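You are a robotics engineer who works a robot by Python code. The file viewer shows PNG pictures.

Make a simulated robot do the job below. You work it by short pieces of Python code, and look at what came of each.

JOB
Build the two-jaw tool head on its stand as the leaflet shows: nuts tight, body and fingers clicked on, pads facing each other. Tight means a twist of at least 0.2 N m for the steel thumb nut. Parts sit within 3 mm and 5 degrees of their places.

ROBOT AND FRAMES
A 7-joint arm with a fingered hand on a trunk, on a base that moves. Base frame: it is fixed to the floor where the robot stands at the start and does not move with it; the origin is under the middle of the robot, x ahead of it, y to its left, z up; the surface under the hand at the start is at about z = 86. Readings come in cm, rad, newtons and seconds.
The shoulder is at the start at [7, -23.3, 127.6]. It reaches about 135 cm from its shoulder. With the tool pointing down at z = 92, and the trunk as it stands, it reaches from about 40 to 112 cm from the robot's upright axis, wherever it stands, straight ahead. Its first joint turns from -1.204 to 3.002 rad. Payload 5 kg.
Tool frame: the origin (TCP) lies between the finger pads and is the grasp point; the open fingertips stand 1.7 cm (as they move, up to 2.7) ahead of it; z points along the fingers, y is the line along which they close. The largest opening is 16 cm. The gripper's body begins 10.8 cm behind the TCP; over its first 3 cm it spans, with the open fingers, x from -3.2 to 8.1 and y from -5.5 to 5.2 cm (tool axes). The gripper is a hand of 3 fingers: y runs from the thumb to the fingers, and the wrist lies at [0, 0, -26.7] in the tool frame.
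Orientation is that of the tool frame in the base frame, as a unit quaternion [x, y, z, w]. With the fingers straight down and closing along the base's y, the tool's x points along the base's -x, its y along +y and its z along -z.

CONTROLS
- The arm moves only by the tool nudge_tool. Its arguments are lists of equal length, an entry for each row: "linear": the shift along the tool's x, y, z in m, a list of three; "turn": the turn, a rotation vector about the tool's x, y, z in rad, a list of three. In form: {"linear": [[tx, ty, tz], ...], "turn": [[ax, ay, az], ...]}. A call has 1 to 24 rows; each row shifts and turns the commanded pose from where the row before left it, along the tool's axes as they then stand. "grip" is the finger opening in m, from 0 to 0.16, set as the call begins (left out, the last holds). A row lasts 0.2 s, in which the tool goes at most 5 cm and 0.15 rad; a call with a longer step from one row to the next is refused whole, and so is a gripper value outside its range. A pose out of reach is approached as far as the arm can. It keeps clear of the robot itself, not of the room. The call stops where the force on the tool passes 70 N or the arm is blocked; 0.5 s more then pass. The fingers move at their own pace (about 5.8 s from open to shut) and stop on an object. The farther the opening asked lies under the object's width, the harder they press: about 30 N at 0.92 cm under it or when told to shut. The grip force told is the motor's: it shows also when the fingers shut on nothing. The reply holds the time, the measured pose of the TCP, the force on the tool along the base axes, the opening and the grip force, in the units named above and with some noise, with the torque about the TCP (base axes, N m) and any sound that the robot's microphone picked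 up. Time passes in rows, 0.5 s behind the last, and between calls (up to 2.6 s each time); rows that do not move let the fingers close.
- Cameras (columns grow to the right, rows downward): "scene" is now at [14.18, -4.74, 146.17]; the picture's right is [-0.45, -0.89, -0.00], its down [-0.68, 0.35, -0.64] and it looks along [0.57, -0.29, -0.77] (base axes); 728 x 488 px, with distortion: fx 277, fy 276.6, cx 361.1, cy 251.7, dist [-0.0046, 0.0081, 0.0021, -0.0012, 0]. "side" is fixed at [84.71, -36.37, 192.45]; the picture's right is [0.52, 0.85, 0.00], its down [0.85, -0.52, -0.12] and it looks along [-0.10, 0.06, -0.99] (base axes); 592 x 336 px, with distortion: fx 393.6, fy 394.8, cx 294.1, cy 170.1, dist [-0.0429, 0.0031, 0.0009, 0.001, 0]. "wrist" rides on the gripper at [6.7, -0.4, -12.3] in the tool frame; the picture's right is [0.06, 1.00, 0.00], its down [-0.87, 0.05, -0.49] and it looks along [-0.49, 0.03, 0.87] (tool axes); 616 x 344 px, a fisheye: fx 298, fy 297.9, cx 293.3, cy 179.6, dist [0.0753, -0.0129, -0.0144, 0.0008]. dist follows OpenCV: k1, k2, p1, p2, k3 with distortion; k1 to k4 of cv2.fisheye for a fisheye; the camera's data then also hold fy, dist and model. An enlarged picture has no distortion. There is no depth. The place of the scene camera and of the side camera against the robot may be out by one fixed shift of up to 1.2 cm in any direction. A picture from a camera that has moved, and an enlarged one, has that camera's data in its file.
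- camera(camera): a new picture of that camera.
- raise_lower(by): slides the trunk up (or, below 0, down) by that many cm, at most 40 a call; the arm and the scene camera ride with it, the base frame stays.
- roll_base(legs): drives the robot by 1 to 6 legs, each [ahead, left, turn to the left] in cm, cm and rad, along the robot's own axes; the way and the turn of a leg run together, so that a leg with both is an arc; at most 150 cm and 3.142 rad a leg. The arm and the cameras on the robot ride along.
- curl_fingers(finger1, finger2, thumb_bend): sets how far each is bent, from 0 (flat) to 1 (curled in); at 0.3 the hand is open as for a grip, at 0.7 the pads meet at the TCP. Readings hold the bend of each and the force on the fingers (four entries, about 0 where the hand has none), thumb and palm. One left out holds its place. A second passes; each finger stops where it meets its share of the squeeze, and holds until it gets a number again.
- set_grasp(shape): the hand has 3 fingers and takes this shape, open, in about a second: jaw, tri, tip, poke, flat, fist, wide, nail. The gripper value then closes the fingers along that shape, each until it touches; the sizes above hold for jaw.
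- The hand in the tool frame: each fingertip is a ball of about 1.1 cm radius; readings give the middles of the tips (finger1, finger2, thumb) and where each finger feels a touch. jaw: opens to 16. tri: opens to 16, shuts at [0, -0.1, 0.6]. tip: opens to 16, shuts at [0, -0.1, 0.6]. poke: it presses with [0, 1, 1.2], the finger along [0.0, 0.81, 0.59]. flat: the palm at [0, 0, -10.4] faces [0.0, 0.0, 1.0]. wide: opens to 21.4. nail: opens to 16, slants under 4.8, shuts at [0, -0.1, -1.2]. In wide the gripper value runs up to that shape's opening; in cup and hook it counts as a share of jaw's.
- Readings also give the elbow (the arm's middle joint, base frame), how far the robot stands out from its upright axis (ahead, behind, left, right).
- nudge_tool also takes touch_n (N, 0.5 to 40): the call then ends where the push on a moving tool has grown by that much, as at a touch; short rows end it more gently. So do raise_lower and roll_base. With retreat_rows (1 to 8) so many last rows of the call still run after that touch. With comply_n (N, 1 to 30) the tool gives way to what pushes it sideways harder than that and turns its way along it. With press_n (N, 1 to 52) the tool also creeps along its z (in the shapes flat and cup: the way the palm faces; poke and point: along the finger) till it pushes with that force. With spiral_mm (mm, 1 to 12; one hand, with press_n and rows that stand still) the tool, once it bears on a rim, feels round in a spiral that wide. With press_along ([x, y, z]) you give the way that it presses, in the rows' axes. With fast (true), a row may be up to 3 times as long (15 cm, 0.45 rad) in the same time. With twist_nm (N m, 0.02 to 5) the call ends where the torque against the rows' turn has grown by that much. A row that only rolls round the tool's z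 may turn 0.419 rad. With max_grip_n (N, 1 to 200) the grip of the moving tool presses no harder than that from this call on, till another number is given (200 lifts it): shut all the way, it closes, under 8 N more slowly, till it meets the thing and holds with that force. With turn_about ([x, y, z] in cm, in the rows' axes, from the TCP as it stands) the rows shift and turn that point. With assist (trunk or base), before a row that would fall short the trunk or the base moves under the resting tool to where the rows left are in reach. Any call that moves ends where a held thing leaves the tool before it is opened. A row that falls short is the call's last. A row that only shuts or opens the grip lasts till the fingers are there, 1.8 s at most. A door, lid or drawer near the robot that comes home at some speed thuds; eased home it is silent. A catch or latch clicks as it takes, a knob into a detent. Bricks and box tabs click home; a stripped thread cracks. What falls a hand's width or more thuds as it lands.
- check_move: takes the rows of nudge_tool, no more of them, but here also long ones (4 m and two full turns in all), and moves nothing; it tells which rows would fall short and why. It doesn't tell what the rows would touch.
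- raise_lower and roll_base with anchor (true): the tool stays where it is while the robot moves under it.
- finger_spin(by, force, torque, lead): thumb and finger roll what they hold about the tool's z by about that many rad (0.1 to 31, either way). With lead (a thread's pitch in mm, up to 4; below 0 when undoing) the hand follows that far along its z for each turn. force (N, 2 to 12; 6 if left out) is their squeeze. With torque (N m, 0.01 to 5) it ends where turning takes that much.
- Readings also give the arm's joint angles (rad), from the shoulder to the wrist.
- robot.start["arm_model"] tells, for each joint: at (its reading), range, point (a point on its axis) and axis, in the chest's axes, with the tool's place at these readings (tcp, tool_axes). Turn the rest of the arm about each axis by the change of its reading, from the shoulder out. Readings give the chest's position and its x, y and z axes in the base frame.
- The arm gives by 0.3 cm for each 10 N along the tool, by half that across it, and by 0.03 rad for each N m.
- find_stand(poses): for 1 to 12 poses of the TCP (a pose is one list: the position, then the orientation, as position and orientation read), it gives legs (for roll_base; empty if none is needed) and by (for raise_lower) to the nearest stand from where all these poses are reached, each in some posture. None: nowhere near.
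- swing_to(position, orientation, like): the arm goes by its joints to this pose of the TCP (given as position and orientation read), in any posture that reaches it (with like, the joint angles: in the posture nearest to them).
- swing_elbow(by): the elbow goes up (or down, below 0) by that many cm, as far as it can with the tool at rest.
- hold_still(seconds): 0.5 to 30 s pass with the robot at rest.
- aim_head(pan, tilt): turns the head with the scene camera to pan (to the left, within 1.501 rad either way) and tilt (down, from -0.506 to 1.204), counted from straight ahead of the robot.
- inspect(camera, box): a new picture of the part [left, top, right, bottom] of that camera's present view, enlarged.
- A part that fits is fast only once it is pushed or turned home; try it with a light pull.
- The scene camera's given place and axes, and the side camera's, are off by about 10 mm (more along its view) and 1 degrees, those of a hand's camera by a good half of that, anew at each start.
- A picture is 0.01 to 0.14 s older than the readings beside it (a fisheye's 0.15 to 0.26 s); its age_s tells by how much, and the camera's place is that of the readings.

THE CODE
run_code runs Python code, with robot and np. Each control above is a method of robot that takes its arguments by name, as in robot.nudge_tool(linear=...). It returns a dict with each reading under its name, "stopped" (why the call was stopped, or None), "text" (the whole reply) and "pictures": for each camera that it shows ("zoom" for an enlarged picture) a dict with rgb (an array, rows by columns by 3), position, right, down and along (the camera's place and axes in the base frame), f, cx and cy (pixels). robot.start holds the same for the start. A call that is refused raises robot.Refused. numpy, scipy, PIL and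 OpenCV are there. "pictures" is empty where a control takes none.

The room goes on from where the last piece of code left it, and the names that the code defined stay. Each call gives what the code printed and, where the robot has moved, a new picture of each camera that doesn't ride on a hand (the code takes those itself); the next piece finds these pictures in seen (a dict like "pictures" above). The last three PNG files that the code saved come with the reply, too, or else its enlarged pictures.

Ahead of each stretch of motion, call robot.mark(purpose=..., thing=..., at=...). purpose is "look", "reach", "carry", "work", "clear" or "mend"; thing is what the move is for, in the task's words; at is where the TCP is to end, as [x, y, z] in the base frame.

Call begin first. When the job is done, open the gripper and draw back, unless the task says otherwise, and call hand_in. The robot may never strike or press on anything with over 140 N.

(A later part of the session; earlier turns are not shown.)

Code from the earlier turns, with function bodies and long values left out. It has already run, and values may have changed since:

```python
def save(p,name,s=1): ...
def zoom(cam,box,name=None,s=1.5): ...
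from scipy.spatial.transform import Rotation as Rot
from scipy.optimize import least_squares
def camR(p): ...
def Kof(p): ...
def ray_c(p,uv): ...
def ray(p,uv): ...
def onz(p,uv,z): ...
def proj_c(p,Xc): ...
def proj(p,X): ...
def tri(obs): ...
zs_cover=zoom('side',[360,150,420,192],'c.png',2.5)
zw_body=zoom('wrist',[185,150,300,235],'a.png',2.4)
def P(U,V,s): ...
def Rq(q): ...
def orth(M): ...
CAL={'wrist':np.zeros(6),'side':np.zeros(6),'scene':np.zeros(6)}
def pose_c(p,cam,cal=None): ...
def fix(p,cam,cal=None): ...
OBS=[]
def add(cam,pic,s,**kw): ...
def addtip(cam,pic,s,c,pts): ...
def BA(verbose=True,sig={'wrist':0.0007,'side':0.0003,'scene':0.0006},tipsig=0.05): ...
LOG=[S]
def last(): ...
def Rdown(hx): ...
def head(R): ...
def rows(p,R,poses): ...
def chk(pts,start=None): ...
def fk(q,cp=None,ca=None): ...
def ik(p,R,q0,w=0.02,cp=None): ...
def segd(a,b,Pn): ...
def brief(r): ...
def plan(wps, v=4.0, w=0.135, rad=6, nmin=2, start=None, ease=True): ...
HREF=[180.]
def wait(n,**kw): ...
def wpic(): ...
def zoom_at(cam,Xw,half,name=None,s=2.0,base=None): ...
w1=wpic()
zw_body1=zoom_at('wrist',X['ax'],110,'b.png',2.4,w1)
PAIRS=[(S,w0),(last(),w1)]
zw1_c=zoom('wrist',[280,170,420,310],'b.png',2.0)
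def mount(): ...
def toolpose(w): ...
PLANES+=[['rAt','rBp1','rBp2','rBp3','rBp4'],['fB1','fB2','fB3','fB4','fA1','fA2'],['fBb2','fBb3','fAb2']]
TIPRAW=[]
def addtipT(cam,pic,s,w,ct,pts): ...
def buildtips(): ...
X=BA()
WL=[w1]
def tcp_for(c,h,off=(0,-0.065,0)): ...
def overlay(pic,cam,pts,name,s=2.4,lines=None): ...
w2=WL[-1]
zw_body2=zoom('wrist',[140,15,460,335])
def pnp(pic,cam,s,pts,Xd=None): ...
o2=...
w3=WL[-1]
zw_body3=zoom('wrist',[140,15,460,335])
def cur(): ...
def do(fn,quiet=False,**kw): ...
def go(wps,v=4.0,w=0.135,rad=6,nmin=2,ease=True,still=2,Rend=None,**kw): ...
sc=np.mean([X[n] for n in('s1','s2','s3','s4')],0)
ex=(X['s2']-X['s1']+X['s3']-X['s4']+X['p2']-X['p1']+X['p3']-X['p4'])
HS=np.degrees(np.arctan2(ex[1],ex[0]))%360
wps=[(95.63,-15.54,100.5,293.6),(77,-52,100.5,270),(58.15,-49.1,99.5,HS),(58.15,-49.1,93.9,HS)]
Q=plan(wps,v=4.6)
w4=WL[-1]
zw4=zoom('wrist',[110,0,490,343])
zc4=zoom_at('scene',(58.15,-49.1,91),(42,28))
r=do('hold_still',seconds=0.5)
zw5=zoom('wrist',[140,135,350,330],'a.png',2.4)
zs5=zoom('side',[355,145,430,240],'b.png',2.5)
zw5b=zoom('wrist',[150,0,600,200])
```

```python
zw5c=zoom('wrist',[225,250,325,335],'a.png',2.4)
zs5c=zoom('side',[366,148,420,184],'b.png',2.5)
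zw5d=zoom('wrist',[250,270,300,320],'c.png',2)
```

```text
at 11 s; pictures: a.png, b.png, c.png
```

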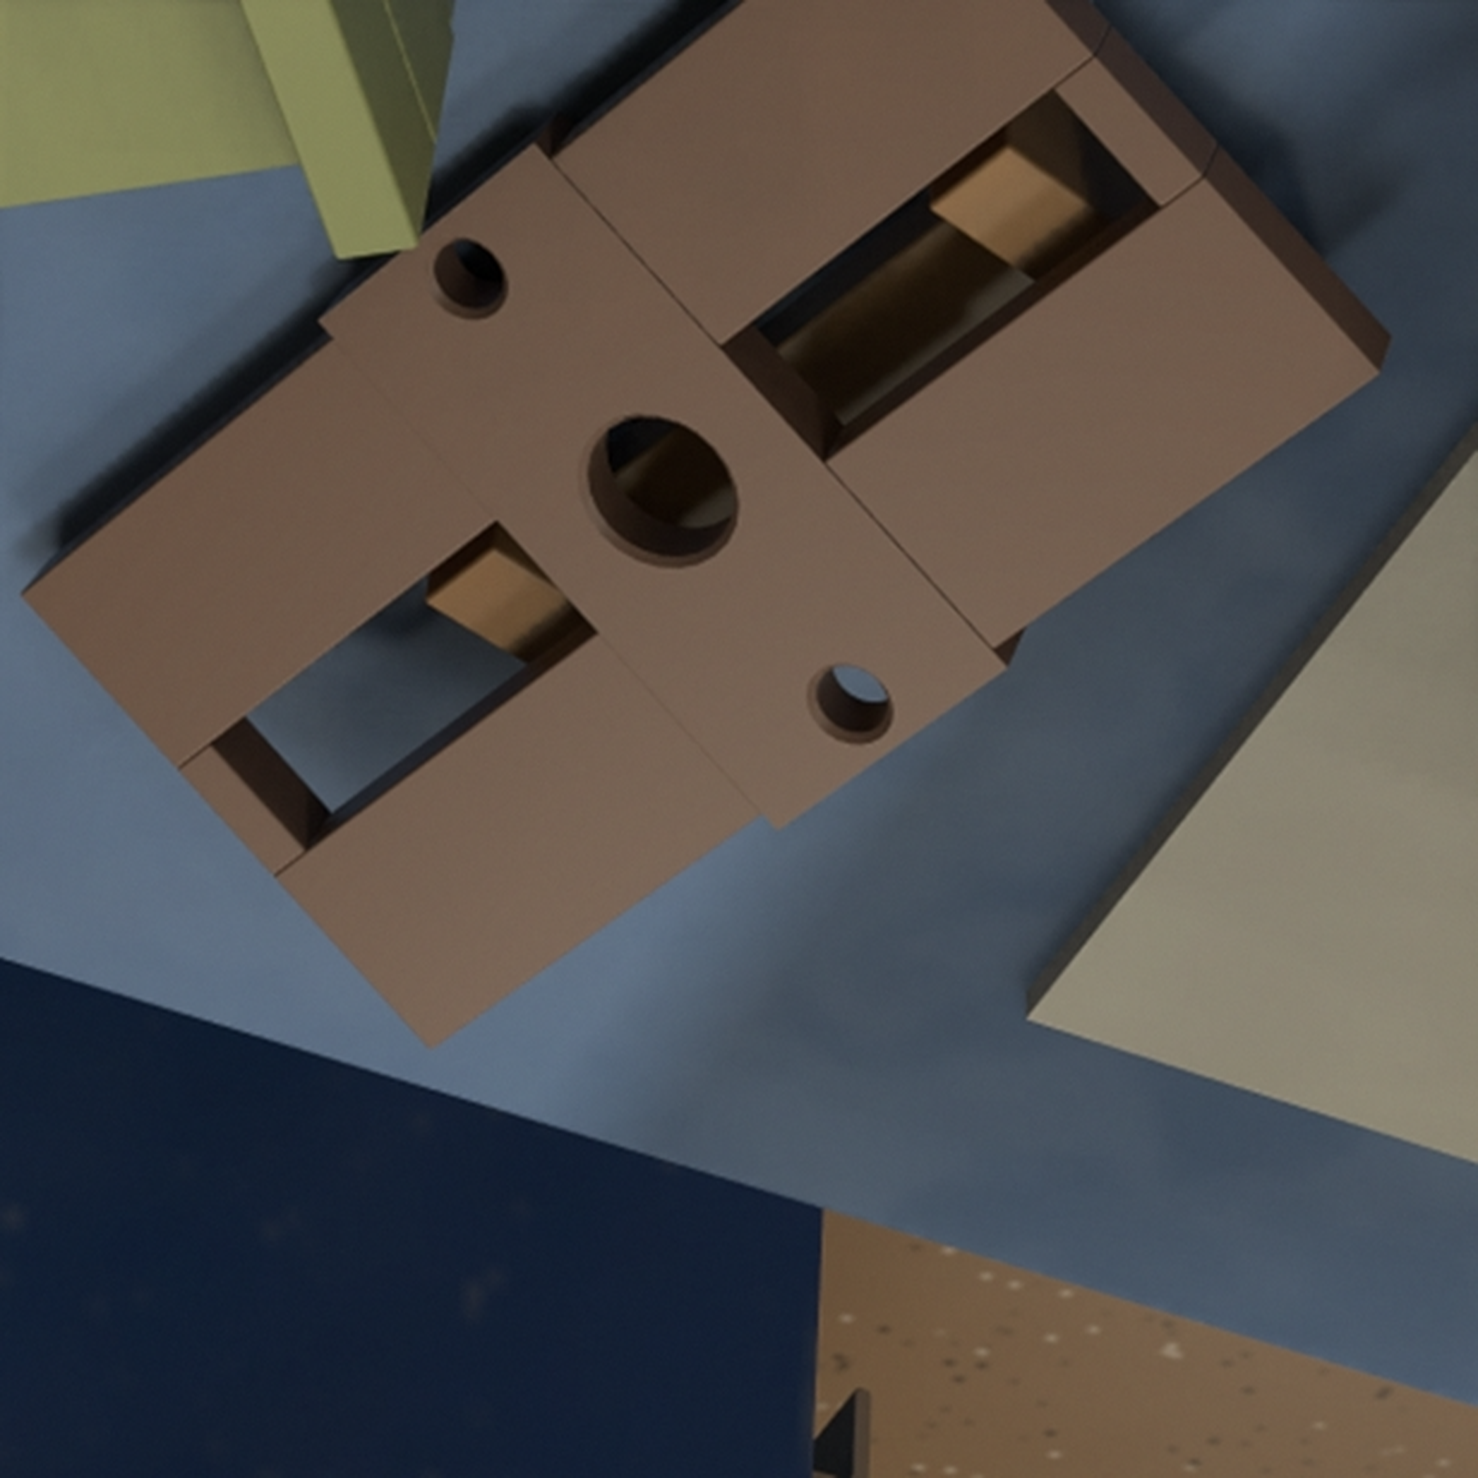

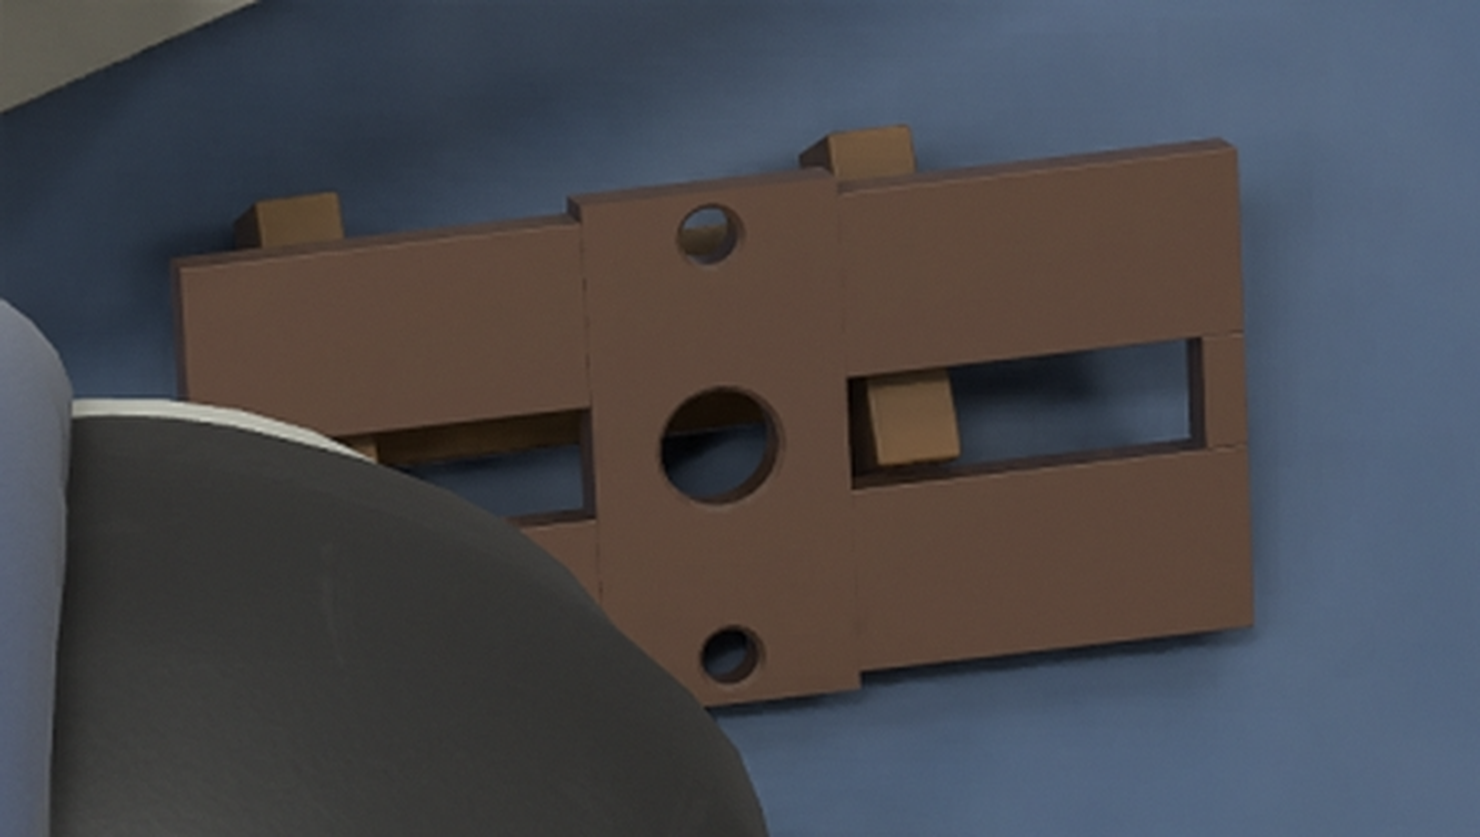

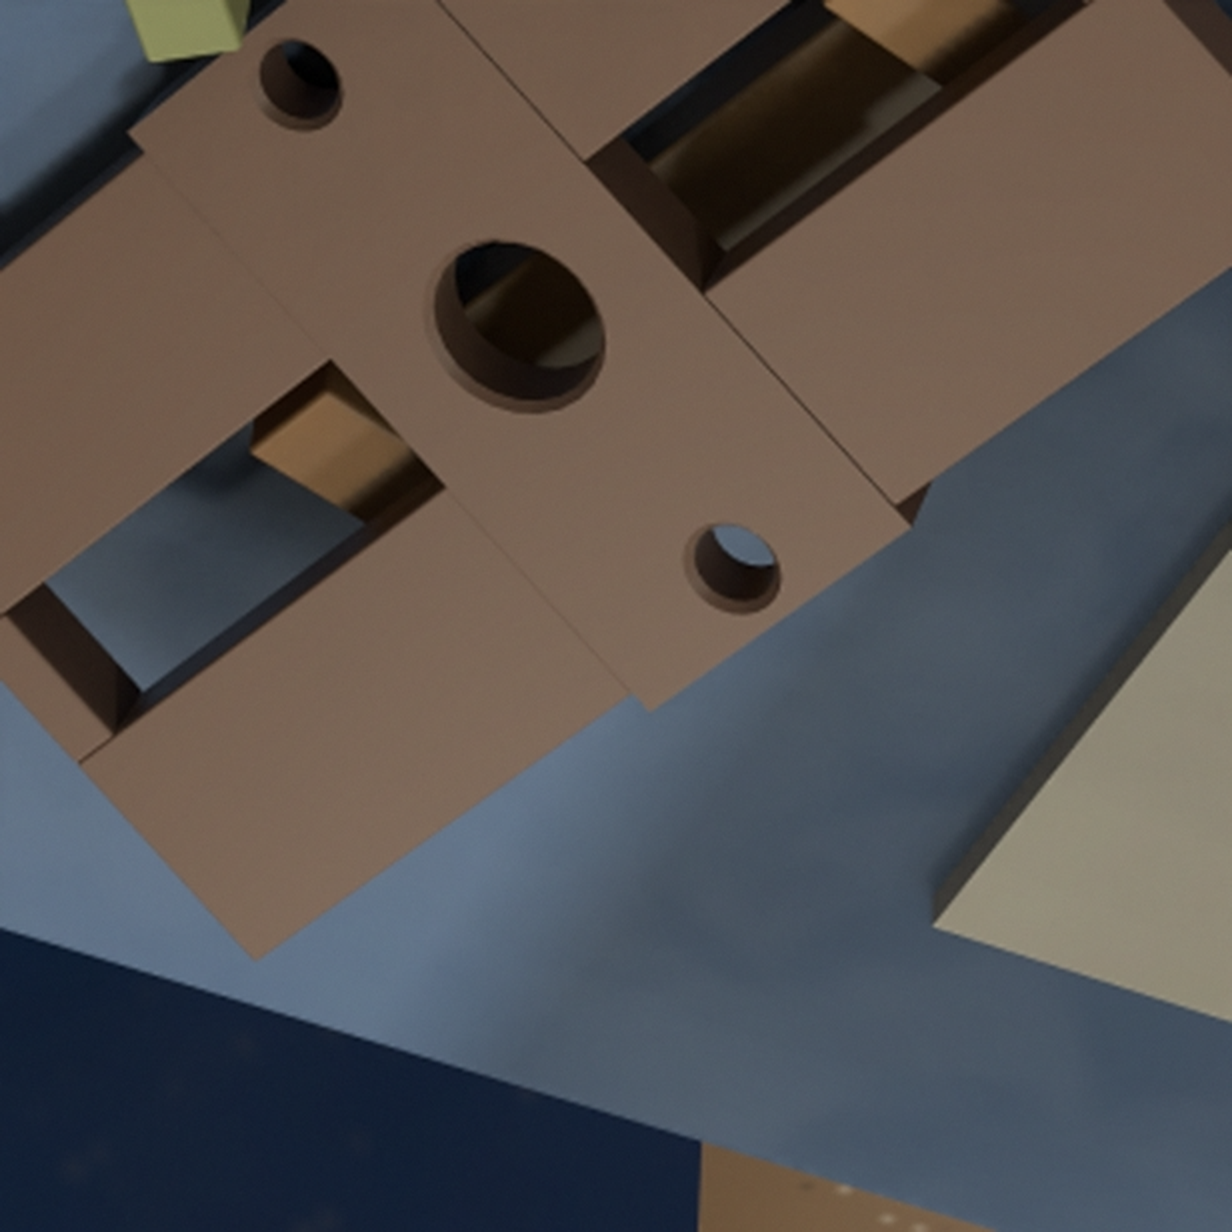

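```python
# wrist views are keyed by the given camera position -> reading
def key(p): return tuple(np.round(np.r_[p['position'],p['along']],4))
def reading_of(p):
    k=key(p)
    for r,w in PAIRS[::-1]:
        if key(w)==k: return r
RC0=orth(np.array([[0.062,0.998,0],[-0.869,0.054,-0.491],[-0.491,0.031,0.871]]).T); TC0=np.array([6.7,-0.4,-12.3])
VIEW={}; STALE={key(w1),key(w2),key(w4)}
def nominal(p,cam):
    if cam!='wrist': return np.array(p['position'],float),orth(camR(p))
    r=reading_of(p); R=Rq(r['orientation']); return np.array(r['position'])+R@TC0,R@RC0
def pose_c(p,cam,cal=None):
    o,R=nominal(p,cam); c=CAL[cam]; v=VIEW.get(key(p),np.zeros(6))
    return o+R@c[:3]+v[:3], Rot.from_rotvec(v[3:]).as_matrix()@R@Rot.from_rotvec(c[3:]).as_matrix()
def cam_in_tool():
    c=CAL['wrist']; return TC0+RC0@c[:3],RC0@Rot.from_rotvec(c[3:]).as_matrix()
def intool(p):
    o,R=cam_in_tool(); q=dict(p); q.update(position=o,right=R[:,0],down=R[:,1],along=R[:,2]); return q
CAL['wrist']=np.zeros(6)
def BA(verbose=True,sig={'wrist':0.0009,'side':0.0003,'scene':0.0006},tipsig=0.06,vs=(0.06,0.002)):
    cnt={}
    for o in OBS: cnt[o[0]]=cnt.get(o[0],0)+1
    names=sorted(n for n in cnt if cnt[n]>1); idx={n:i for i,n in enumerate(names)}
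    obs=[o for o in OBS if o[0] in idx]; cams=['wrist','side','scene']
    views=list(dict.fromkeys((key(o[2]),o[1]) for o in obs)); vk=[v[0] for v in views]; nv=len(views)
    vsig=np.array([[1e-4]*3+[1e-6]*3 if c=='side' else ([0.05]*3+[0.001]*3 if c=='scene' else ([0.4]*3+[0.01]*3 if k in STALE else [vs[0]]*3+[vs[1]]*3)) for k,c in views])
    ci=np.array([cams.index(o[1]) for o in obs]); vi=np.array([vk.index(key(o[2])) for o in obs]); N=[nominal(o[2],o[1]) for o in obs]
    O=np.array([n[0] for n in N]); RR=np.array([n[1] for n in N]); D=np.array([o[3] for o in obs]); pi=np.array([idx[o[0]] for o in obs])
    sg=np.array([max(sig[o[1]],0.6/o[2]['f']*o[3][2]**1.5)*(4 if o[0].startswith('l') else 1) for o in obs])
    TD=[];TCn=[]
    for cam,pic,s,w,ct,pts in TIPRAW:
        if cam=='wrist':
            for uv in pts: TD.append(ray_c(pic,P(*uv,s))[0]); TCn.append(ct)
    TD=np.array(TD);TCn=np.array(TCn)
    def rays(c,v):
        dR=Rot.from_rotvec(c[:,3:]).as_matrix(); vR=Rot.from_rotvec(v[:,3:]).as_matrix()
        return O+np.einsum('nij,nj->ni',RR,c[ci,:3])+v[vi,:3], np.einsum('nij,nj->ni',vR[vi]@RR@dR[ci],D)
    c0=np.array([CAL[c] for c in cams]); v0=np.array([VIEW.get(k,np.zeros(6)) for k in vk]); o,d=rays(c0,v0); X0=[]
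    for i in range(len(names)):
        M=np.eye(3)[None]-d[pi==i][:,:,None]*d[pi==i][:,None,:]; X0.append(np.linalg.solve(M.sum(0),np.einsum('nij,nj->i',M,o[pi==i])))
    G=[[idx[n] for n in g if n in idx] for g in PLANES]; G=[g for g in G if g]; n0=19+6*nv
    def res(x,parts=False):
        c=x[:18].reshape(3,6); rad=x[18]; v=x[19:n0].reshape(-1,6); X=x[n0:].reshape(-1,3)
        o,d=rays(c,v); u=X[pi]-o; L=np.linalg.norm(u,axis=1,keepdims=True); e=np.cross(u/L,d)
        et=np.linalg.norm(np.cross(TCn-TC0-RC0@c[0,:3],TD@(RC0@Rot.from_rotvec(c[0,3:]).as_matrix()).T),axis=1)-rad
        pl=np.concatenate([X[g,2]-X[g,2].mean() for g in G])
        pr=c/np.array([[.5,.5,.7,.01,.01,.01],[1.2,1.2,1.8,.017,.017,.017],[1.2,1.2,1.8,.017,.017,.017]])
        if parts: return np.linalg.norm(e,axis=1)*L[:,0],et,pl
        return np.r_[(e/sg[:,None]).ravel(),et/tipsig,pl/0.01,pr.ravel(),(rad-1.1)/0.03,(v/vsig).ravel()]
    s=least_squares(res,np.r_[c0.ravel(),1.1,v0.ravel(),np.ravel(X0)],loss='soft_l1',f_scale=2,x_scale='jac')
    for i,c in enumerate(cams): CAL[c]=s.x[6*i:6*i+6]
    for i,k in enumerate(vk): VIEW[k]=s.x[19+6*i:25+6*i]
    X=dict(zip(names,s.x[n0:].reshape(-1,3)))
    e,et,pl=res(s.x,True); sd=np.sqrt(np.diag(np.linalg.inv(s.jac.T@s.jac)))
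    if verbose:
        for i,c in enumerate(cams): print(c,CAL[c][:3],np.degrees(CAL[c][3:]),'+-',sd[6*i:6*i+3],np.degrees(sd[6*i+3:6*i+6]))
        for j,(k,c) in enumerate(views):
            i=list(vi).index(j); print(' view',c,np.array(k[:3]),'pert',VIEW[k][:3],np.degrees(VIEW[k][3:]),'given-nominal',obs[i][2]['position']-O[i],'STALE' if k in STALE else '')
        print('rad',s.x[18],'tips rms',et.std(),'obs rms',np.sqrt((e**2).mean()),'cam in tool',cam_in_tool()[0])
        print([(obs[i][0],obs[i][1],float(round(e[i],3))) for i in np.argsort(-e)[:8]])
    return X
add('wrist',zw_body2,2.4,**o2)
add('wrist',zw_body3,2.4,h2=(927,1246),h0=(1033,1303),h1=(1130,1358),c3=(690,1409))
add('wrist',zw5b,2.4,nutA=(734,592),foot=(754,868),rA1=(1080,578),rA2=(865,712),rA3=(868,738),rAt=(1140,645),s4=(1015,858),s1=(1137,962),s3=(1410,462),p3=(1422,412),p4=(976,868),p1=(1120,986),boss=(1395,742),pinion=(1317,1047),fA1=(481,620),fA2=(418,660),fAb2=(396,741),fB1=(123,916),fB2=(175,938),fB3=(169,955),fB4=(118,933))
X=BA()
for n in X: print(n,X[n])
```

```text
wrist [-0.085  0.101 -0.154] [-0.038  0.289 -0.108] +- [0.038 0.039 0.059] [0.124 0.12  0.1  ]
side [-0.527 -0.948 -0.989] [ 0.535 -0.311  0.279] +- [0.286 0.362 0.243] [0.198 0.159 0.132]
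scene [ 1.672  0.097 -1.065] [ 0.642 -1.319 -0.829] +- [0.352 0.266 0.255] [0.177 0.235 0.15 ]
 view side [ 84.71 -36.37 192.45] pert [-0. -0.  0.] [-0.  0. -0.] given-nominal [0. 0. 0.] 
 view scene [ 14.18  -4.74 146.17] pert [-0.002 -0.002  0.   ] [ 0.    -0.002  0.004] given-nominal [0. 0. 0.] 
 view wrist [ 73.09  -9.82 123.17] pert [ 0.021 -0.003 -0.024] [ 0.031 -0.024 -0.037] given-nominal [ 0.221 -0.02  -0.137] 
 view wrist [ 98.6  -21.38 109.5 ] pert [ 0.018 -0.004 -0.193] [-0.145 -0.033 -0.036] given-nominal [ 0.004  0.161 -0.06 ] STALE
 view wrist [ 98.86 -21.52 100.84] pert [-0.126  0.081  0.166] [ 0.074 -0.175 -0.055] given-nominal [ 0.16   0.004 -0.025] STALE
 view wrist [ 98.89 -21.51 100.81] pert [-0.002  0.023 -0.015] [-0.    -0.017 -0.028] given-nominal [ 0.149  0.012 -0.013] 
 view wrist [ 90.96 -34.6  112.74] pert [-0.012 -0.019  0.039] [0.036 0.001 0.05 ] given-nominal [-0.05  -0.106 -0.011] 
rad 1.0779703190961432 tips rms 0.03374662421568192 obs rms 0.017039949724702127 cam in tool [  6.683  -0.484 -12.484]
[('fAb2', 'wrist', 0.059), ('lTR', 'scene', 0.055), ('fB2', 'side', 0.047), ('fB2', 'wrist', 0.047), ('nutA', 'wrist', 0.041), ('p1', 'wrist', 0.039), ('nutB', 'wrist', 0.037), ('pinion', 'wrist', 0.037)]
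ax [ 95.709 -15.584  89.818]
bBL [95.962 -8.979 89.386]
bBLi [95.365 -9.236 89.386]
bBR [100.714 -19.927  89.386]
bBRi [100.11  -20.192  89.387]
bFL [ 90.689 -11.251  89.389]
bFLi [ 91.295 -10.994  89.386]
bFR [ 95.44  -22.209  89.386]
bFRi [ 96.054 -21.949  89.385]
boss [ 57.954 -49.269  90.337]
c1 [ 81.112 -13.417  88.045]
c2 [83.37  -1.269 88.046]
c3 [89.045 -2.345 88.044]
c4 [ 86.756 -14.491  88.047]
fA1 [ 88.517 -41.188  93.056]
fA2 [ 89.781 -39.893  93.057]
fAb2 [ 89.212 -39.26   86.038]
fB1 [ 96.461 -30.839  93.059]
fB2 [ 94.688 -30.654  93.058]
fB3 [ 94.768 -30.059  93.056]
fB4 [ 96.529 -30.242  93.057]
fBb2 [ 94.735 -29.769  86.039]
fBb3 [ 96.618 -29.965  86.038]
foot [ 72.896 -40.238  86.358]
h0 [85.06  -7.886 88.045]
h1 [82.556 -7.412 88.048]
h2 [87.574 -8.342 88.045]
lBR [ 53.814 -37.561  86.595]
lTL [ 74.445   1.863 112.62 ]
lTR [ 68.481 -39.556 112.149]
nutA [ 80.013 -46.474  87.404]
nutB [ 84.818 -27.053  87.403]
p1 [ 53.57  -41.651  86.853]
p2 [ 51.613 -55.407  86.854]
p3 [ 62.338 -56.92   86.855]
p4 [ 64.319 -43.155  86.853]
pin [ 57.654 -51.465  90.122]
pinion [ 44.132 -42.254  88.305]
rA1 [ 69.007 -50.634  87.155]
rA2 [ 73.097 -45.517  87.155]
rA3 [ 72.394 -44.963  87.155]
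rAt [ 67.847 -48.601  89.655]
rB1 [55.52  -1.98  87.155]
rB2 [49.54   0.691 87.156]
rB3 [49.174 -0.13  87.156]
rB4 [54.347 -4.562 87.156]
rB5 [52.75  -3.849 87.156]
rBp1 [54.568 -3.288 89.653]
rBp2 [54.11  -4.323 89.653]
rBp3 [53.09  -3.868 89.654]
rBp4 [53.55  -2.842 89.654]
s1 [ 54.261 -42.602  87.087]
s2 [ 52.589 -54.684  87.088]
s3 [ 61.653 -55.954  87.089]
s4 [ 63.35  -43.879  87.087]
studB [ 98.056 -14.581  90.881]
studF [ 93.371 -16.601  90.881]
at 11 s; pictures: none, as the robot has not moved
```

```python
def Rz(h): return Rot.from_euler('z',h,degrees=True).as_matrix()
bc=np.mean([X[n] for n in('bFL','bFR','bBR','bBL','bFLi','bFRi','bBRi','bBLi')],0); e=X['bBR']-X['bBL']+X['bFR']-X['bFL']; hb=np.degrees(np.arctan2(e[1],e[0]))
for n in ('bFL','bFR','bBR','bBL','bFLi','bFRi','bBRi','bBLi','studF','studB','ax'): print(n,Rz(hb).T@(X[n]-bc))
cc=X['h0']; e=X['c1']-X['c2']+X['c4']-X['c3']; hc=np.degrees(np.arctan2(e[1],e[0]))
for n in ('c1','c2','c3','c4','h1','h2'): print(n,Rz(hc).T@(X[n]-cc))
zf=fix(zs_cover,'side')
print((onz(zf,[P(*u,2.5) for u in [(524,241),(729,163),(905,582),(700,663),(307,515),(592,406),(630,496),(344,605),(797,324),(1082,215),(1121,308),(836,418)]],cc[2])-cc)@Rz(hc))
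print('floor',[Rz(hb).T@(tri([(fix(zw_body,'wrist'),P(*a,2.4)),(fix(zw_body1,'wrist'),P(*b,2.4)),(fix(zw_body2,'wrist'),P(*c,2.4))])[0]-bc) for a,b,c in [((1309,783),(552,1156),(523,1051)),((369,1067),(568,192),(513,161))]])
def fitpose(model,obs,x0,free=(0,1,2,3,4,5),verbose=True):
    # x: position(3), tilt x,y (deg, about world axes), heading ; obs: list of (fixed pic, scale, {name:uv})
    x0=np.array(x0,float); free=list(free); O=[];D=[];M=[];W=[]
    for p,s,pts in obs:
        for n,uv in pts.items():
            O.append(p['position']); D.append(ray(p,P(*uv,s))[0]); M.append(model[n]); W.append(1/max(0.0003,0.6/p['f']))
    O,D,M,W=map(np.array,(O,D,M,W))
    def full(y): x=x0.copy(); x[free]=y; return x
    def f(y,cm=False):
        x=full(y); u=M@poseR(x).T+x[:3]-O; L=np.linalg.norm(u,axis=1,keepdims=True); e=np.cross(u/L,D)
        return np.linalg.norm(e*L,axis=1) if cm else (e*W[:,None]).ravel()
    r=least_squares(f,x0[free],x_scale='jac',loss='soft_l1',f_scale=2); x=full(r.x)
    if verbose: print('pose',x,'sd',np.sqrt(np.diag(np.linalg.inv(r.jac.T@r.jac))),'res',f(r.x,True))
    return x
def poseR(x): return Rot.from_rotvec(np.radians([x[3],x[4],0])).as_matrix()@Rz(x[5])
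def place(model,x): return {n:poseR(x)@np.array(v)+x[:3] for n,v in model.items()}
BL_,BW,BI=5.97,2.875,2.215
BODY=dict(bFL=(-BL_,-BW,0),bFR=(BL_,-BW,0),bBR=(BL_,BW,0),bBL=(-BL_,BW,0),bFLi=(-BL_,-BI,0),bFRi=(BL_,-BI,0),bBRi=(BL_,BI,0),bBLi=(-BL_,BI,0),studF=(0,-2.55,1.5),studB=(0,2.55,1.5),ax=(0,0,0.43))
xb=fitpose(BODY,[(fix(zs5,'side'),2.5,dict(bBL=(868,431),bBLi=(848,420),bBR=(689,784),bBRi=(669,773),studB=(782,600))),(fix(zw5,'wrist'),2.4,dict(bBR=(241,343),bBL=(519,913),bBLi=(552,910),bFLi=(793,875),bFL=(828,870)))],[93,-14,89.39,0,0,290])
COVER=dict(c1=(6.18,-2.88,0),c2=(-6.18,-2.88,0),c3=(-6.18,2.88,0),c4=(6.18,2.88,0),h0=(0,0,0),h1=(0,-2.55,0),h2=(0,2.55,0))
xc=fitpose(COVER,[(fix(zs5c,'side'),2.5,dict(c1=(182,269),c2=(1237,150),c3=(1253,624),h0=(723,445),h1=(711,234),h2=(732,655))),(fix(zw5c,'wrist'),2.4,dict(c1=(1380,372),c2=(430,1048),c3=(21,594),h0=(659,491),h1=(851,703),h2=(471,278))),(fix(zw5,'wrist'),2.4,dict(c4=(1057,691)))],[84,-7,88,0,20,275])
print(place(COVER,xc)); print(place(BODY,xb))
```

```text
bFL [-5.978 -2.873  0.003]
bFR [ 5.966 -2.875 -0.   ]
bBR [ 5.971  2.871 -0.001]
bBL [-5.964  2.869 -0.001]
bFLi [-5.973 -2.215  0.   ]
bFRi [ 5.971 -2.208 -0.002]
bBRi [5.974 2.212 0.001]
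bBLi [-5.966  2.22  -0.   ]
studF [-0.002 -2.541  1.495]
studB [0.009 2.56  1.495]
ax [-0.005  0.009  0.432]
c1 [ 6.164 -2.863  0.001]
c2 [-6.193 -2.878  0.001]
c3 [-6.18   2.898 -0.001]
c4 [6.181 2.883 0.002]
h1 [-0.005 -2.548  0.003]
h2 [-0.014  2.555 -0.   ]
[[ 1.502 -3.075  0.   ]
 [-1.511 -3.064  0.   ]
 [-1.498  3.077  0.   ]
 [ 1.51   3.095  0.   ]
 [ 5.684 -0.669  0.   ]
 [ 1.516 -0.656  0.   ]
 [ 1.511  0.662  0.   ]
 [ 5.686  0.643  0.   ]
 [-1.511 -0.692  0.   ]
 [-5.703 -0.679  0.   ]
 [-5.692  0.686  0.   ]
 [-1.501  0.683  0.   ]]
floor [array([-5.953,  2.22 , -1.122]), array([ 5.964,  2.211, -1.172])]
pose [ 93.239 -14.152  89.541  -0.362   0.091 299.477] sd [0.016 0.027 0.044 0.368 0.386 0.183] res [0.038 0.047 0.032 0.026 0.032 0.034 0.028 0.027 0.013 0.037]
pose [ 84.798  -6.5    87.869   9.297  19.925 244.948] sd [0.007 0.018 0.019 0.171 0.209 0.083] res [0.01  0.047 0.025 0.022 0.019 0.016 0.014 0.008 0.005 0.012 0.009 0.036 0.035]
{'c1': array([ 79.762, -10.968,  88.949]), 'c2': array([84.995,  0.23 , 88.946]), 'c3': array([89.834, -2.032, 86.789]), 'c4': array([ 84.601, -13.23 ,  86.792]), 'h0': array([84.798, -6.5  , 87.869]), 'h1': array([82.656, -5.499, 88.824]), 'h2': array([86.94 , -7.501, 86.914])}
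{'bFL': array([ 87.798, -10.37 ,  89.525]), 'bFR': array([ 93.674, -20.764,  89.582]), 'bBR': array([ 98.679, -17.934,  89.556]), 'bBL': array([92.804, -7.54 , 89.5  ]), 'bFLi': array([ 88.373, -10.045,  89.522]), 'bFRi': array([ 94.248, -20.439,  89.579]), 'bBRi': array([ 98.105, -18.259,  89.559]), 'bBLi': array([92.229, -7.865, 89.503]), 'studF': array([ 91.021, -15.397,  91.052]), 'studB': array([ 95.461, -12.888,  91.029]), 'ax': array([ 93.239, -14.149,  89.971])}
at 11 s; pictures: none, as the robot has not moved
```

```python
robot.mark(purpose='mend',thing='body',at=[93.2,-14.2,88.3])
HREF[0]=285
tg=tcp_for((93.24,-14.15,94.0),299.5)
r=go([(tg[0],tg[1],99,299.5),tg],v=2.0,grip=0.07,max_grip_n=200)
w6=WL[-1]; zw6=zoom('wrist',[150,15,450,315]); overlay(zw6,'wrist',{**place(BODY,xb),**place(COVER,xc)},'a.png')
```

```text
rows 14
t 13.9 pos [93.0, -14.19, 94.03] head 299.84 tilt [0.16 0.04] F [0.6, -0.2, 0.4] T [0.0, 0.03, -0.03] gap 6.93 gf 0.0 stopped None
   ff [0.0, 0.0, 0.0, 0.0, 0.0, 0.1] tips [[1.48, 4.58, 0.7], [-1.49, 4.45, 0.71], [0.02, -4.66, 0.52]] q [1.913, 0.325, -2.185, 1.323, -1.155, 0.426, -1.101]
    {'mean force': [0.37, -0.07, -0.22], "joints allow a turn about the tool's z of": [4.189, -2.094]}
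at 14 s; pictures: scene, side, a.png
```

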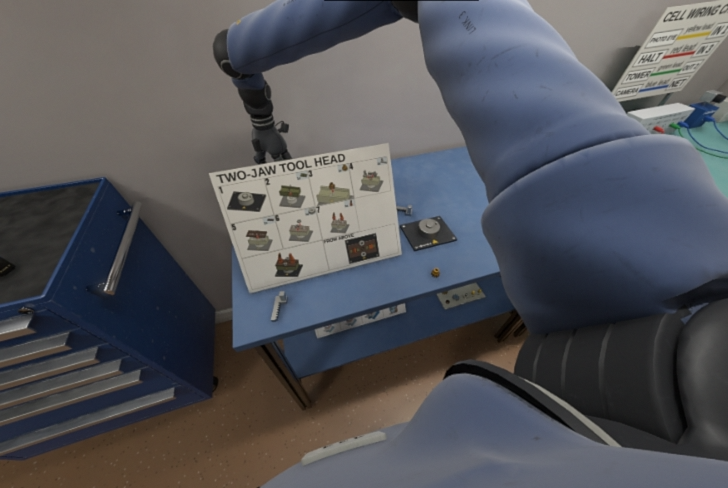

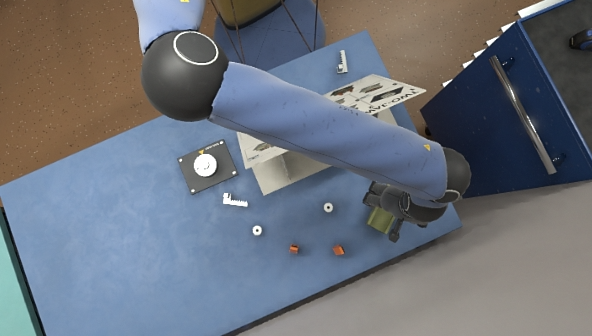

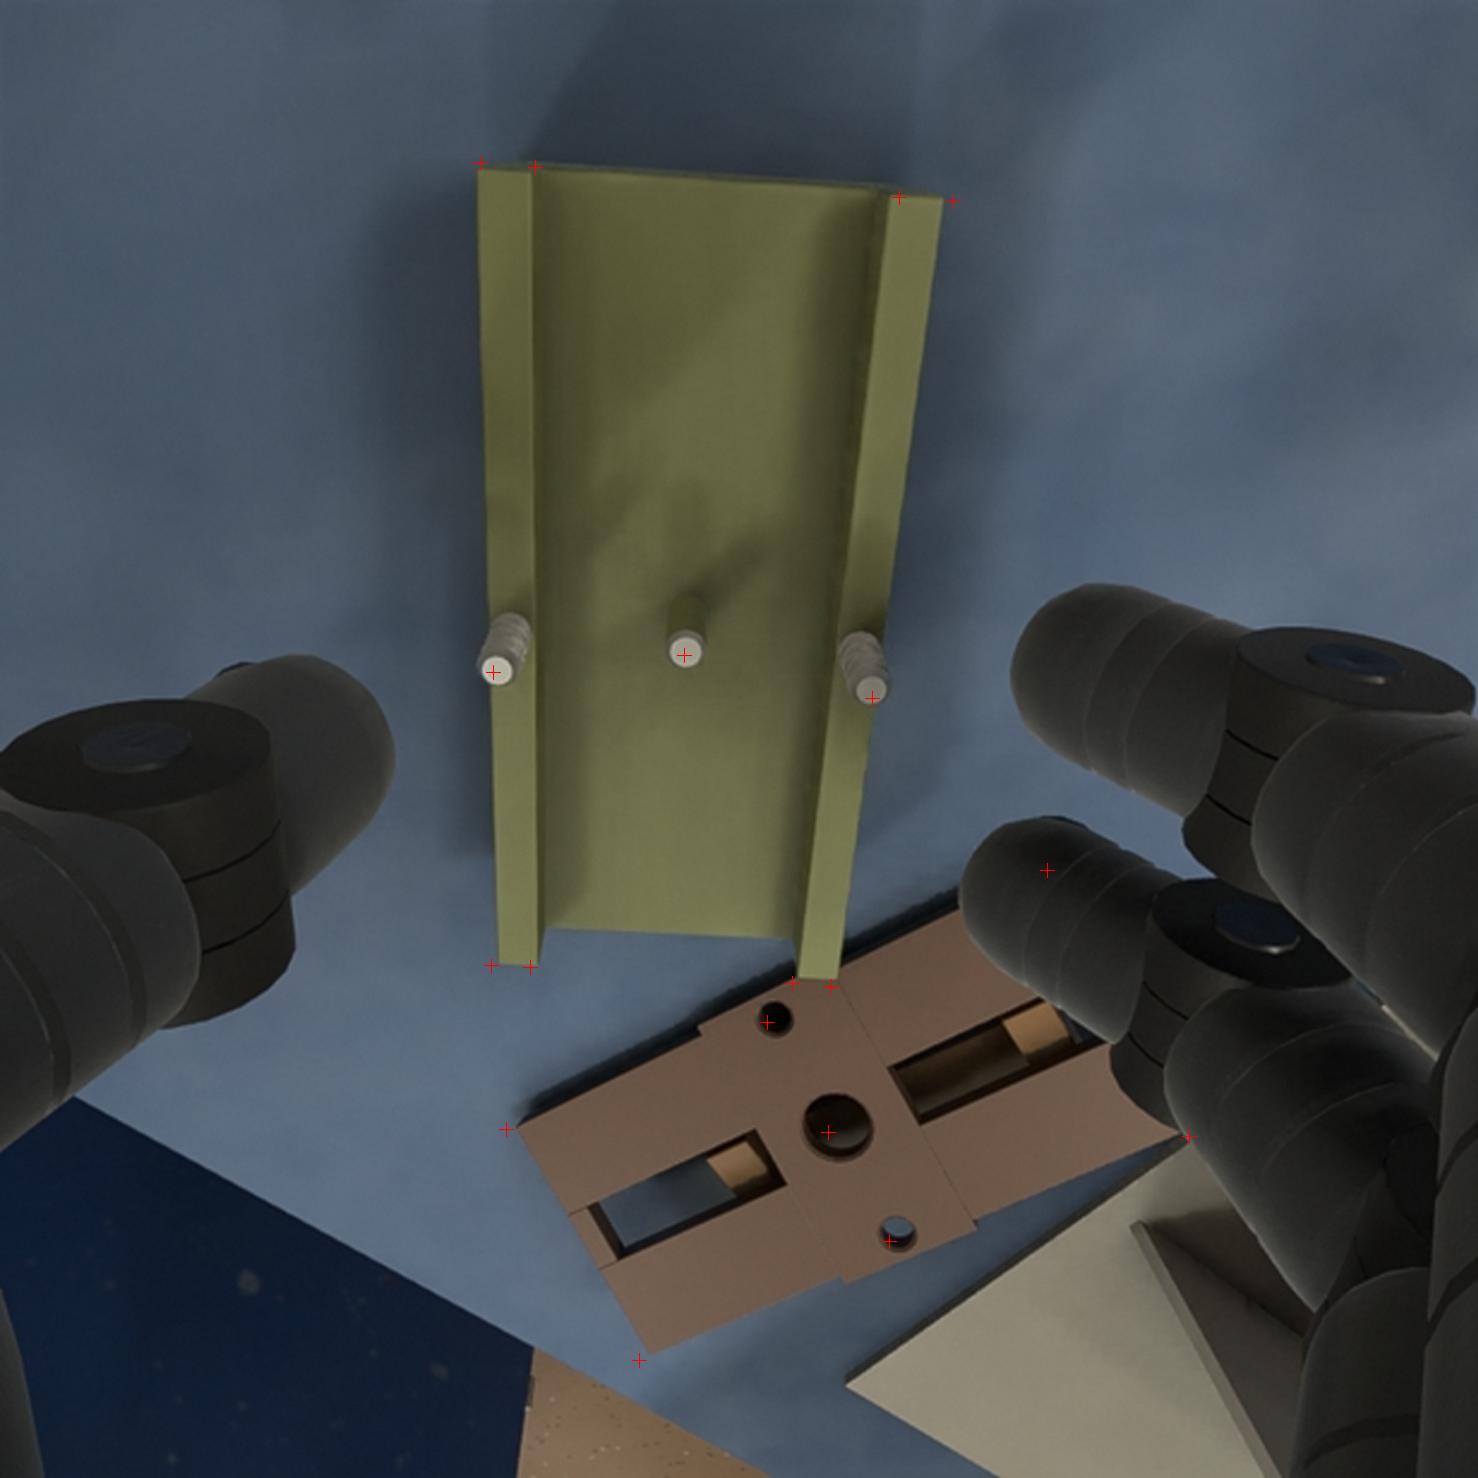

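```python
def addp(cam,pic,s,pre,d): add(cam,pic,s,**{pre+k:v for k,v in d.items()})
ob6=dict(bBR=(477,169),bBRi=(531,172),bFRi=(889,195),bFR=(944,199),bBL=(498,963),bBLi=(538,965),bFLi=(798,977),bFL=(838,979),studB=(496,670),ax=(686,652),studF=(871,690))
oc6=dict(c3=(517,1127),c2=(650,1355),h2=(775,1019),h0=(838,1127),h1=(898,1234))
addp('wrist',zw6,2.4,'n',ob6); addp('wrist',zw6,2.4,'n',oc6); add('wrist',zw6,2.4,foot2=(846,1384)); add('wrist',zw5c,2.4,foot2=(1027,1018)); add('wrist',zw1_c,2.0,foot2=(604,1058))
addp('side',zs5,2.5,'n',dict(bBL=(868,431),bBLi=(848,420),bBR=(689,784),bBRi=(669,773),studB=(782,600)))
addp('wrist',zw5,2.4,'n',dict(bBR=(241,343),bBL=(519,913),bBLi=(552,910),bFLi=(793,875),bFL=(828,870)))
addp('side',zs5c,2.5,'n',dict(c1=(182,269),c2=(1237,150),c3=(1253,624),h0=(723,445),h1=(711,234),h2=(732,655)))
addp('wrist',zw5c,2.4,'n',dict(c1=(1380,372),c2=(430,1048),c3=(21,594),h0=(659,491),h1=(851,703),h2=(471,278)))
PLANES[2]+=['n'+k for k in PLANES[2]]; PLANES[5]+=['nstudB']
X=BA()
print({n:X[n] for n in ('bFL','nbFL','fAb2','fBb2','rA1','p1','boss','nutA')})
xb=fitpose(BODY,[(fix(zw6,'wrist'),2.4,ob6)],xb)
def tool2w(x):  # pose in a pseudo-world where the tool is Rdown(0) at origin
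    pass
def toolcam(pic):
    o,R=cam_in_tool(); F=Rdown(0); q=dict(pic); R=F@R; q.update(position=F@o,right=R[:,0],down=R[:,1],along=R[:,2]); return q
xt=fitpose(BODY,[(toolcam(zw6),2.4,ob6)],[0,0,-4,0,0,0])
for r,w in PAIRS:
    pts,Rf=fk(r['joint angles'],r['chest position'],r['chest axes']); R=Rq(r['orientation']); Rc=orth(camR(w))@RC0.T
    print(pts[-1]-r['position'],'fk',np.degrees(Rot.from_matrix(Rf@R.T).as_rotvec()),'cam',np.degrees(Rot.from_matrix(Rc@R.T).as_rotvec()))
```

```text
wrist [-0.081  0.105 -0.159] [-0.019  0.27  -0.089] +- [0.036 0.036 0.059] [0.112 0.116 0.099]
side [-0.594 -1.113 -1.089] [ 0.435 -0.294  0.191] +- [0.271 0.343 0.23 ] [0.185 0.149 0.129]
scene [ 1.789  0.142 -1.084] [ 0.667 -1.357 -0.875] +- [0.351 0.258 0.242] [0.176 0.234 0.149]
 view side [ 84.71 -36.37 192.45] pert [-0.  0.  0.] [-0.  0. -0.] given-nominal [0. 0. 0.] 
 view scene [ 14.18  -4.74 146.17] pert [-0.002 -0.002  0.   ] [ 0.    -0.002  0.005] given-nominal [0. 0. 0.] 
 view wrist [ 73.09  -9.82 123.17] pert [ 0.007 -0.007 -0.018] [ 0.021 -0.038  0.047] given-nominal [ 0.221 -0.02  -0.137] 
 view wrist [ 98.6  -21.38 109.5 ] pert [ 0.021  0.006 -0.179] [-0.121 -0.056  0.085] given-nominal [ 0.004  0.161 -0.06 ] STALE
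 view wrist [ 98.86 -21.52 100.84] pert [-0.115  0.094  0.174] [ 0.086 -0.176  0.059] given-nominal [ 0.16   0.004 -0.025] STALE
 view wrist [ 98.89 -21.51 100.81] pert [-0.012  0.019 -0.009] [ 0.007 -0.01  -0.003] given-nominal [ 0.149  0.012 -0.013] 
 view wrist [ 90.96 -34.6  112.74] pert [ 0.001 -0.01   0.011] [-0.047 -0.02   0.14 ] given-nominal [-0.05  -0.106 -0.011] 
 view wrist [ 96.86 -19.84 106.27] pert [ 0.012 -0.002  0.014] [ 0.044  0.021 -0.511] given-nominal [ 0.213 -0.028 -0.066] 
rad 1.0775148054027235 tips rms 0.03377315996303785 obs rms 0.01816983103646699 cam in tool [  6.682  -0.48  -12.49 ]
[('fAb2', 'wrist', 0.067), ('fB2', 'wrist', 0.059), ('fB2', 'side', 0.055), ('fB3', 'wrist', 0.052), ('lTL', 'scene', 0.051), ('lTR', 'scene', 0.05), ('p1', 'wrist', 0.047), ('nbBR', 'side', 0.045)]
{'bFL': array([ 90.678, -11.244,  89.392]), 'nbFL': array([ 87.805, -10.363,  89.391]), 'fAb2': array([ 89.243, -39.29 ,  86.017]), 'fBb2': array([ 94.758, -29.777,  86.018]), 'rA1': array([ 69.029, -50.707,  87.124]), 'p1': array([ 53.571, -41.734,  86.814]), 'boss': array([ 57.962, -49.351,  90.302]), 'nutA': array([ 80.044, -46.525,  87.387])}
pose [ 93.265 -14.093  89.35   -0.042   0.29  299.856] sd [0.008 0.009 0.026 0.261 0.339 0.075] res [0.005 0.004 0.011 0.014 0.016 0.003 0.008 0.023 0.012 0.01  0.007]
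pose [ 0.053  0.196 -4.701 -0.432  0.098  0.524] sd [0.01  0.007 0.027 0.367 0.217 0.076] res [0.004 0.004 0.011 0.014 0.016 0.003 0.008 0.024 0.012 0.01  0.007]
[-0.519  0.234  0.53 ] fk [-0.248 -0.435 -0.134] cam [ 0.082 -0.069  0.011]
[-0.505  0.23   0.593] fk [-0.318 -0.37  -0.09 ] cam [-0.194 -0.017  0.023]
[-0.551  0.233  0.585] fk [-0.22  -0.312  0.038] cam [ 0.062 -0.087  0.037]
[-0.502  0.2    0.615] fk [-0.275 -0.429 -0.105] cam [-0.038 -0.1   -0.053]
[-0.341  0.179  0.494] fk [-0.04  -0.317  0.018] cam [0.072 0.12  0.033]
[-0.486  0.311  0.582] fk [-0.147 -0.383  0.14 ] cam [ 0.069 -0.03   0.061]
[-0.419  0.284  0.565] fk [-0.122 -0.267 -0.063] cam [ 0.     0.047 -0.07 ]
at 14 s; pictures: none, as the robot has not moved
```

```python
def rel(dx,dy,z=None,dz=0,dh=0):
    p,R=cur(); h=head(R)
    while h<HREF[0]-180:h+=360
    while h>HREF[0]+180:h-=360
    q=p+Rz(h)@np.array([dx,dy,dz])
    if z is not None:q[2]=z
    return (*q,h+dh)
r=go([rel(0.05,0.15,88.35,dh=0.5)],v=1.8,still=0)
r=wait(5,grip=0.0535)
zw7=zoom('wrist',[140,15,460,335],'a.png',2.4)
```

```text
rows 6
t 15.5 pos [93.19, -14.25, 88.41] head 300.25 tilt [-0.14  0.21] F [0.6, 0.2, -0.1] T [-0.01, 0.02, 0.02] gap 6.93 gf 0.1 stopped None
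   ff [0.1, 0.0, 0.0, 0.0, 0.1, 0.0] tips [[1.48, 4.58, 0.7], [-1.49, 4.45, 0.71], [0.02, -4.66, 0.52]] q [1.845, 0.319, -2.194, 1.3, -1.115, 0.386, -1.11]
    {"joints allow a turn about the tool's z of": [4.189, -2.094]}
t 17.4 pos [93.2, -14.25, 88.41] head 300.25 tilt [-0.04  0.16] F [0.5, 0.7, 0.0] T [-0.03, 0.01, -0.02] gap 5.49 gf 5.9 stopped None
   ff [2.0, 1.8, 0.0, 0.0, 4.5, 0.1] tips [[1.52, 3.79, 0.59], [-1.47, 3.68, 0.63], [0.02, -3.9, 0.47]] q [1.845, 0.319, -2.194, 1.3, -1.115, 0.386, -1.108]
    {'mean force': [0.21, 0.03, 0.02], 'touch': [[1.55, 2.92, 0.6], [-1.51, 2.78, 0.52], [-0.05, -2.98, 0.56]], "joints allow a turn about the tool's z of": [4.189, -2.094]}
at 17 s; pictures: scene, side, a.png
```

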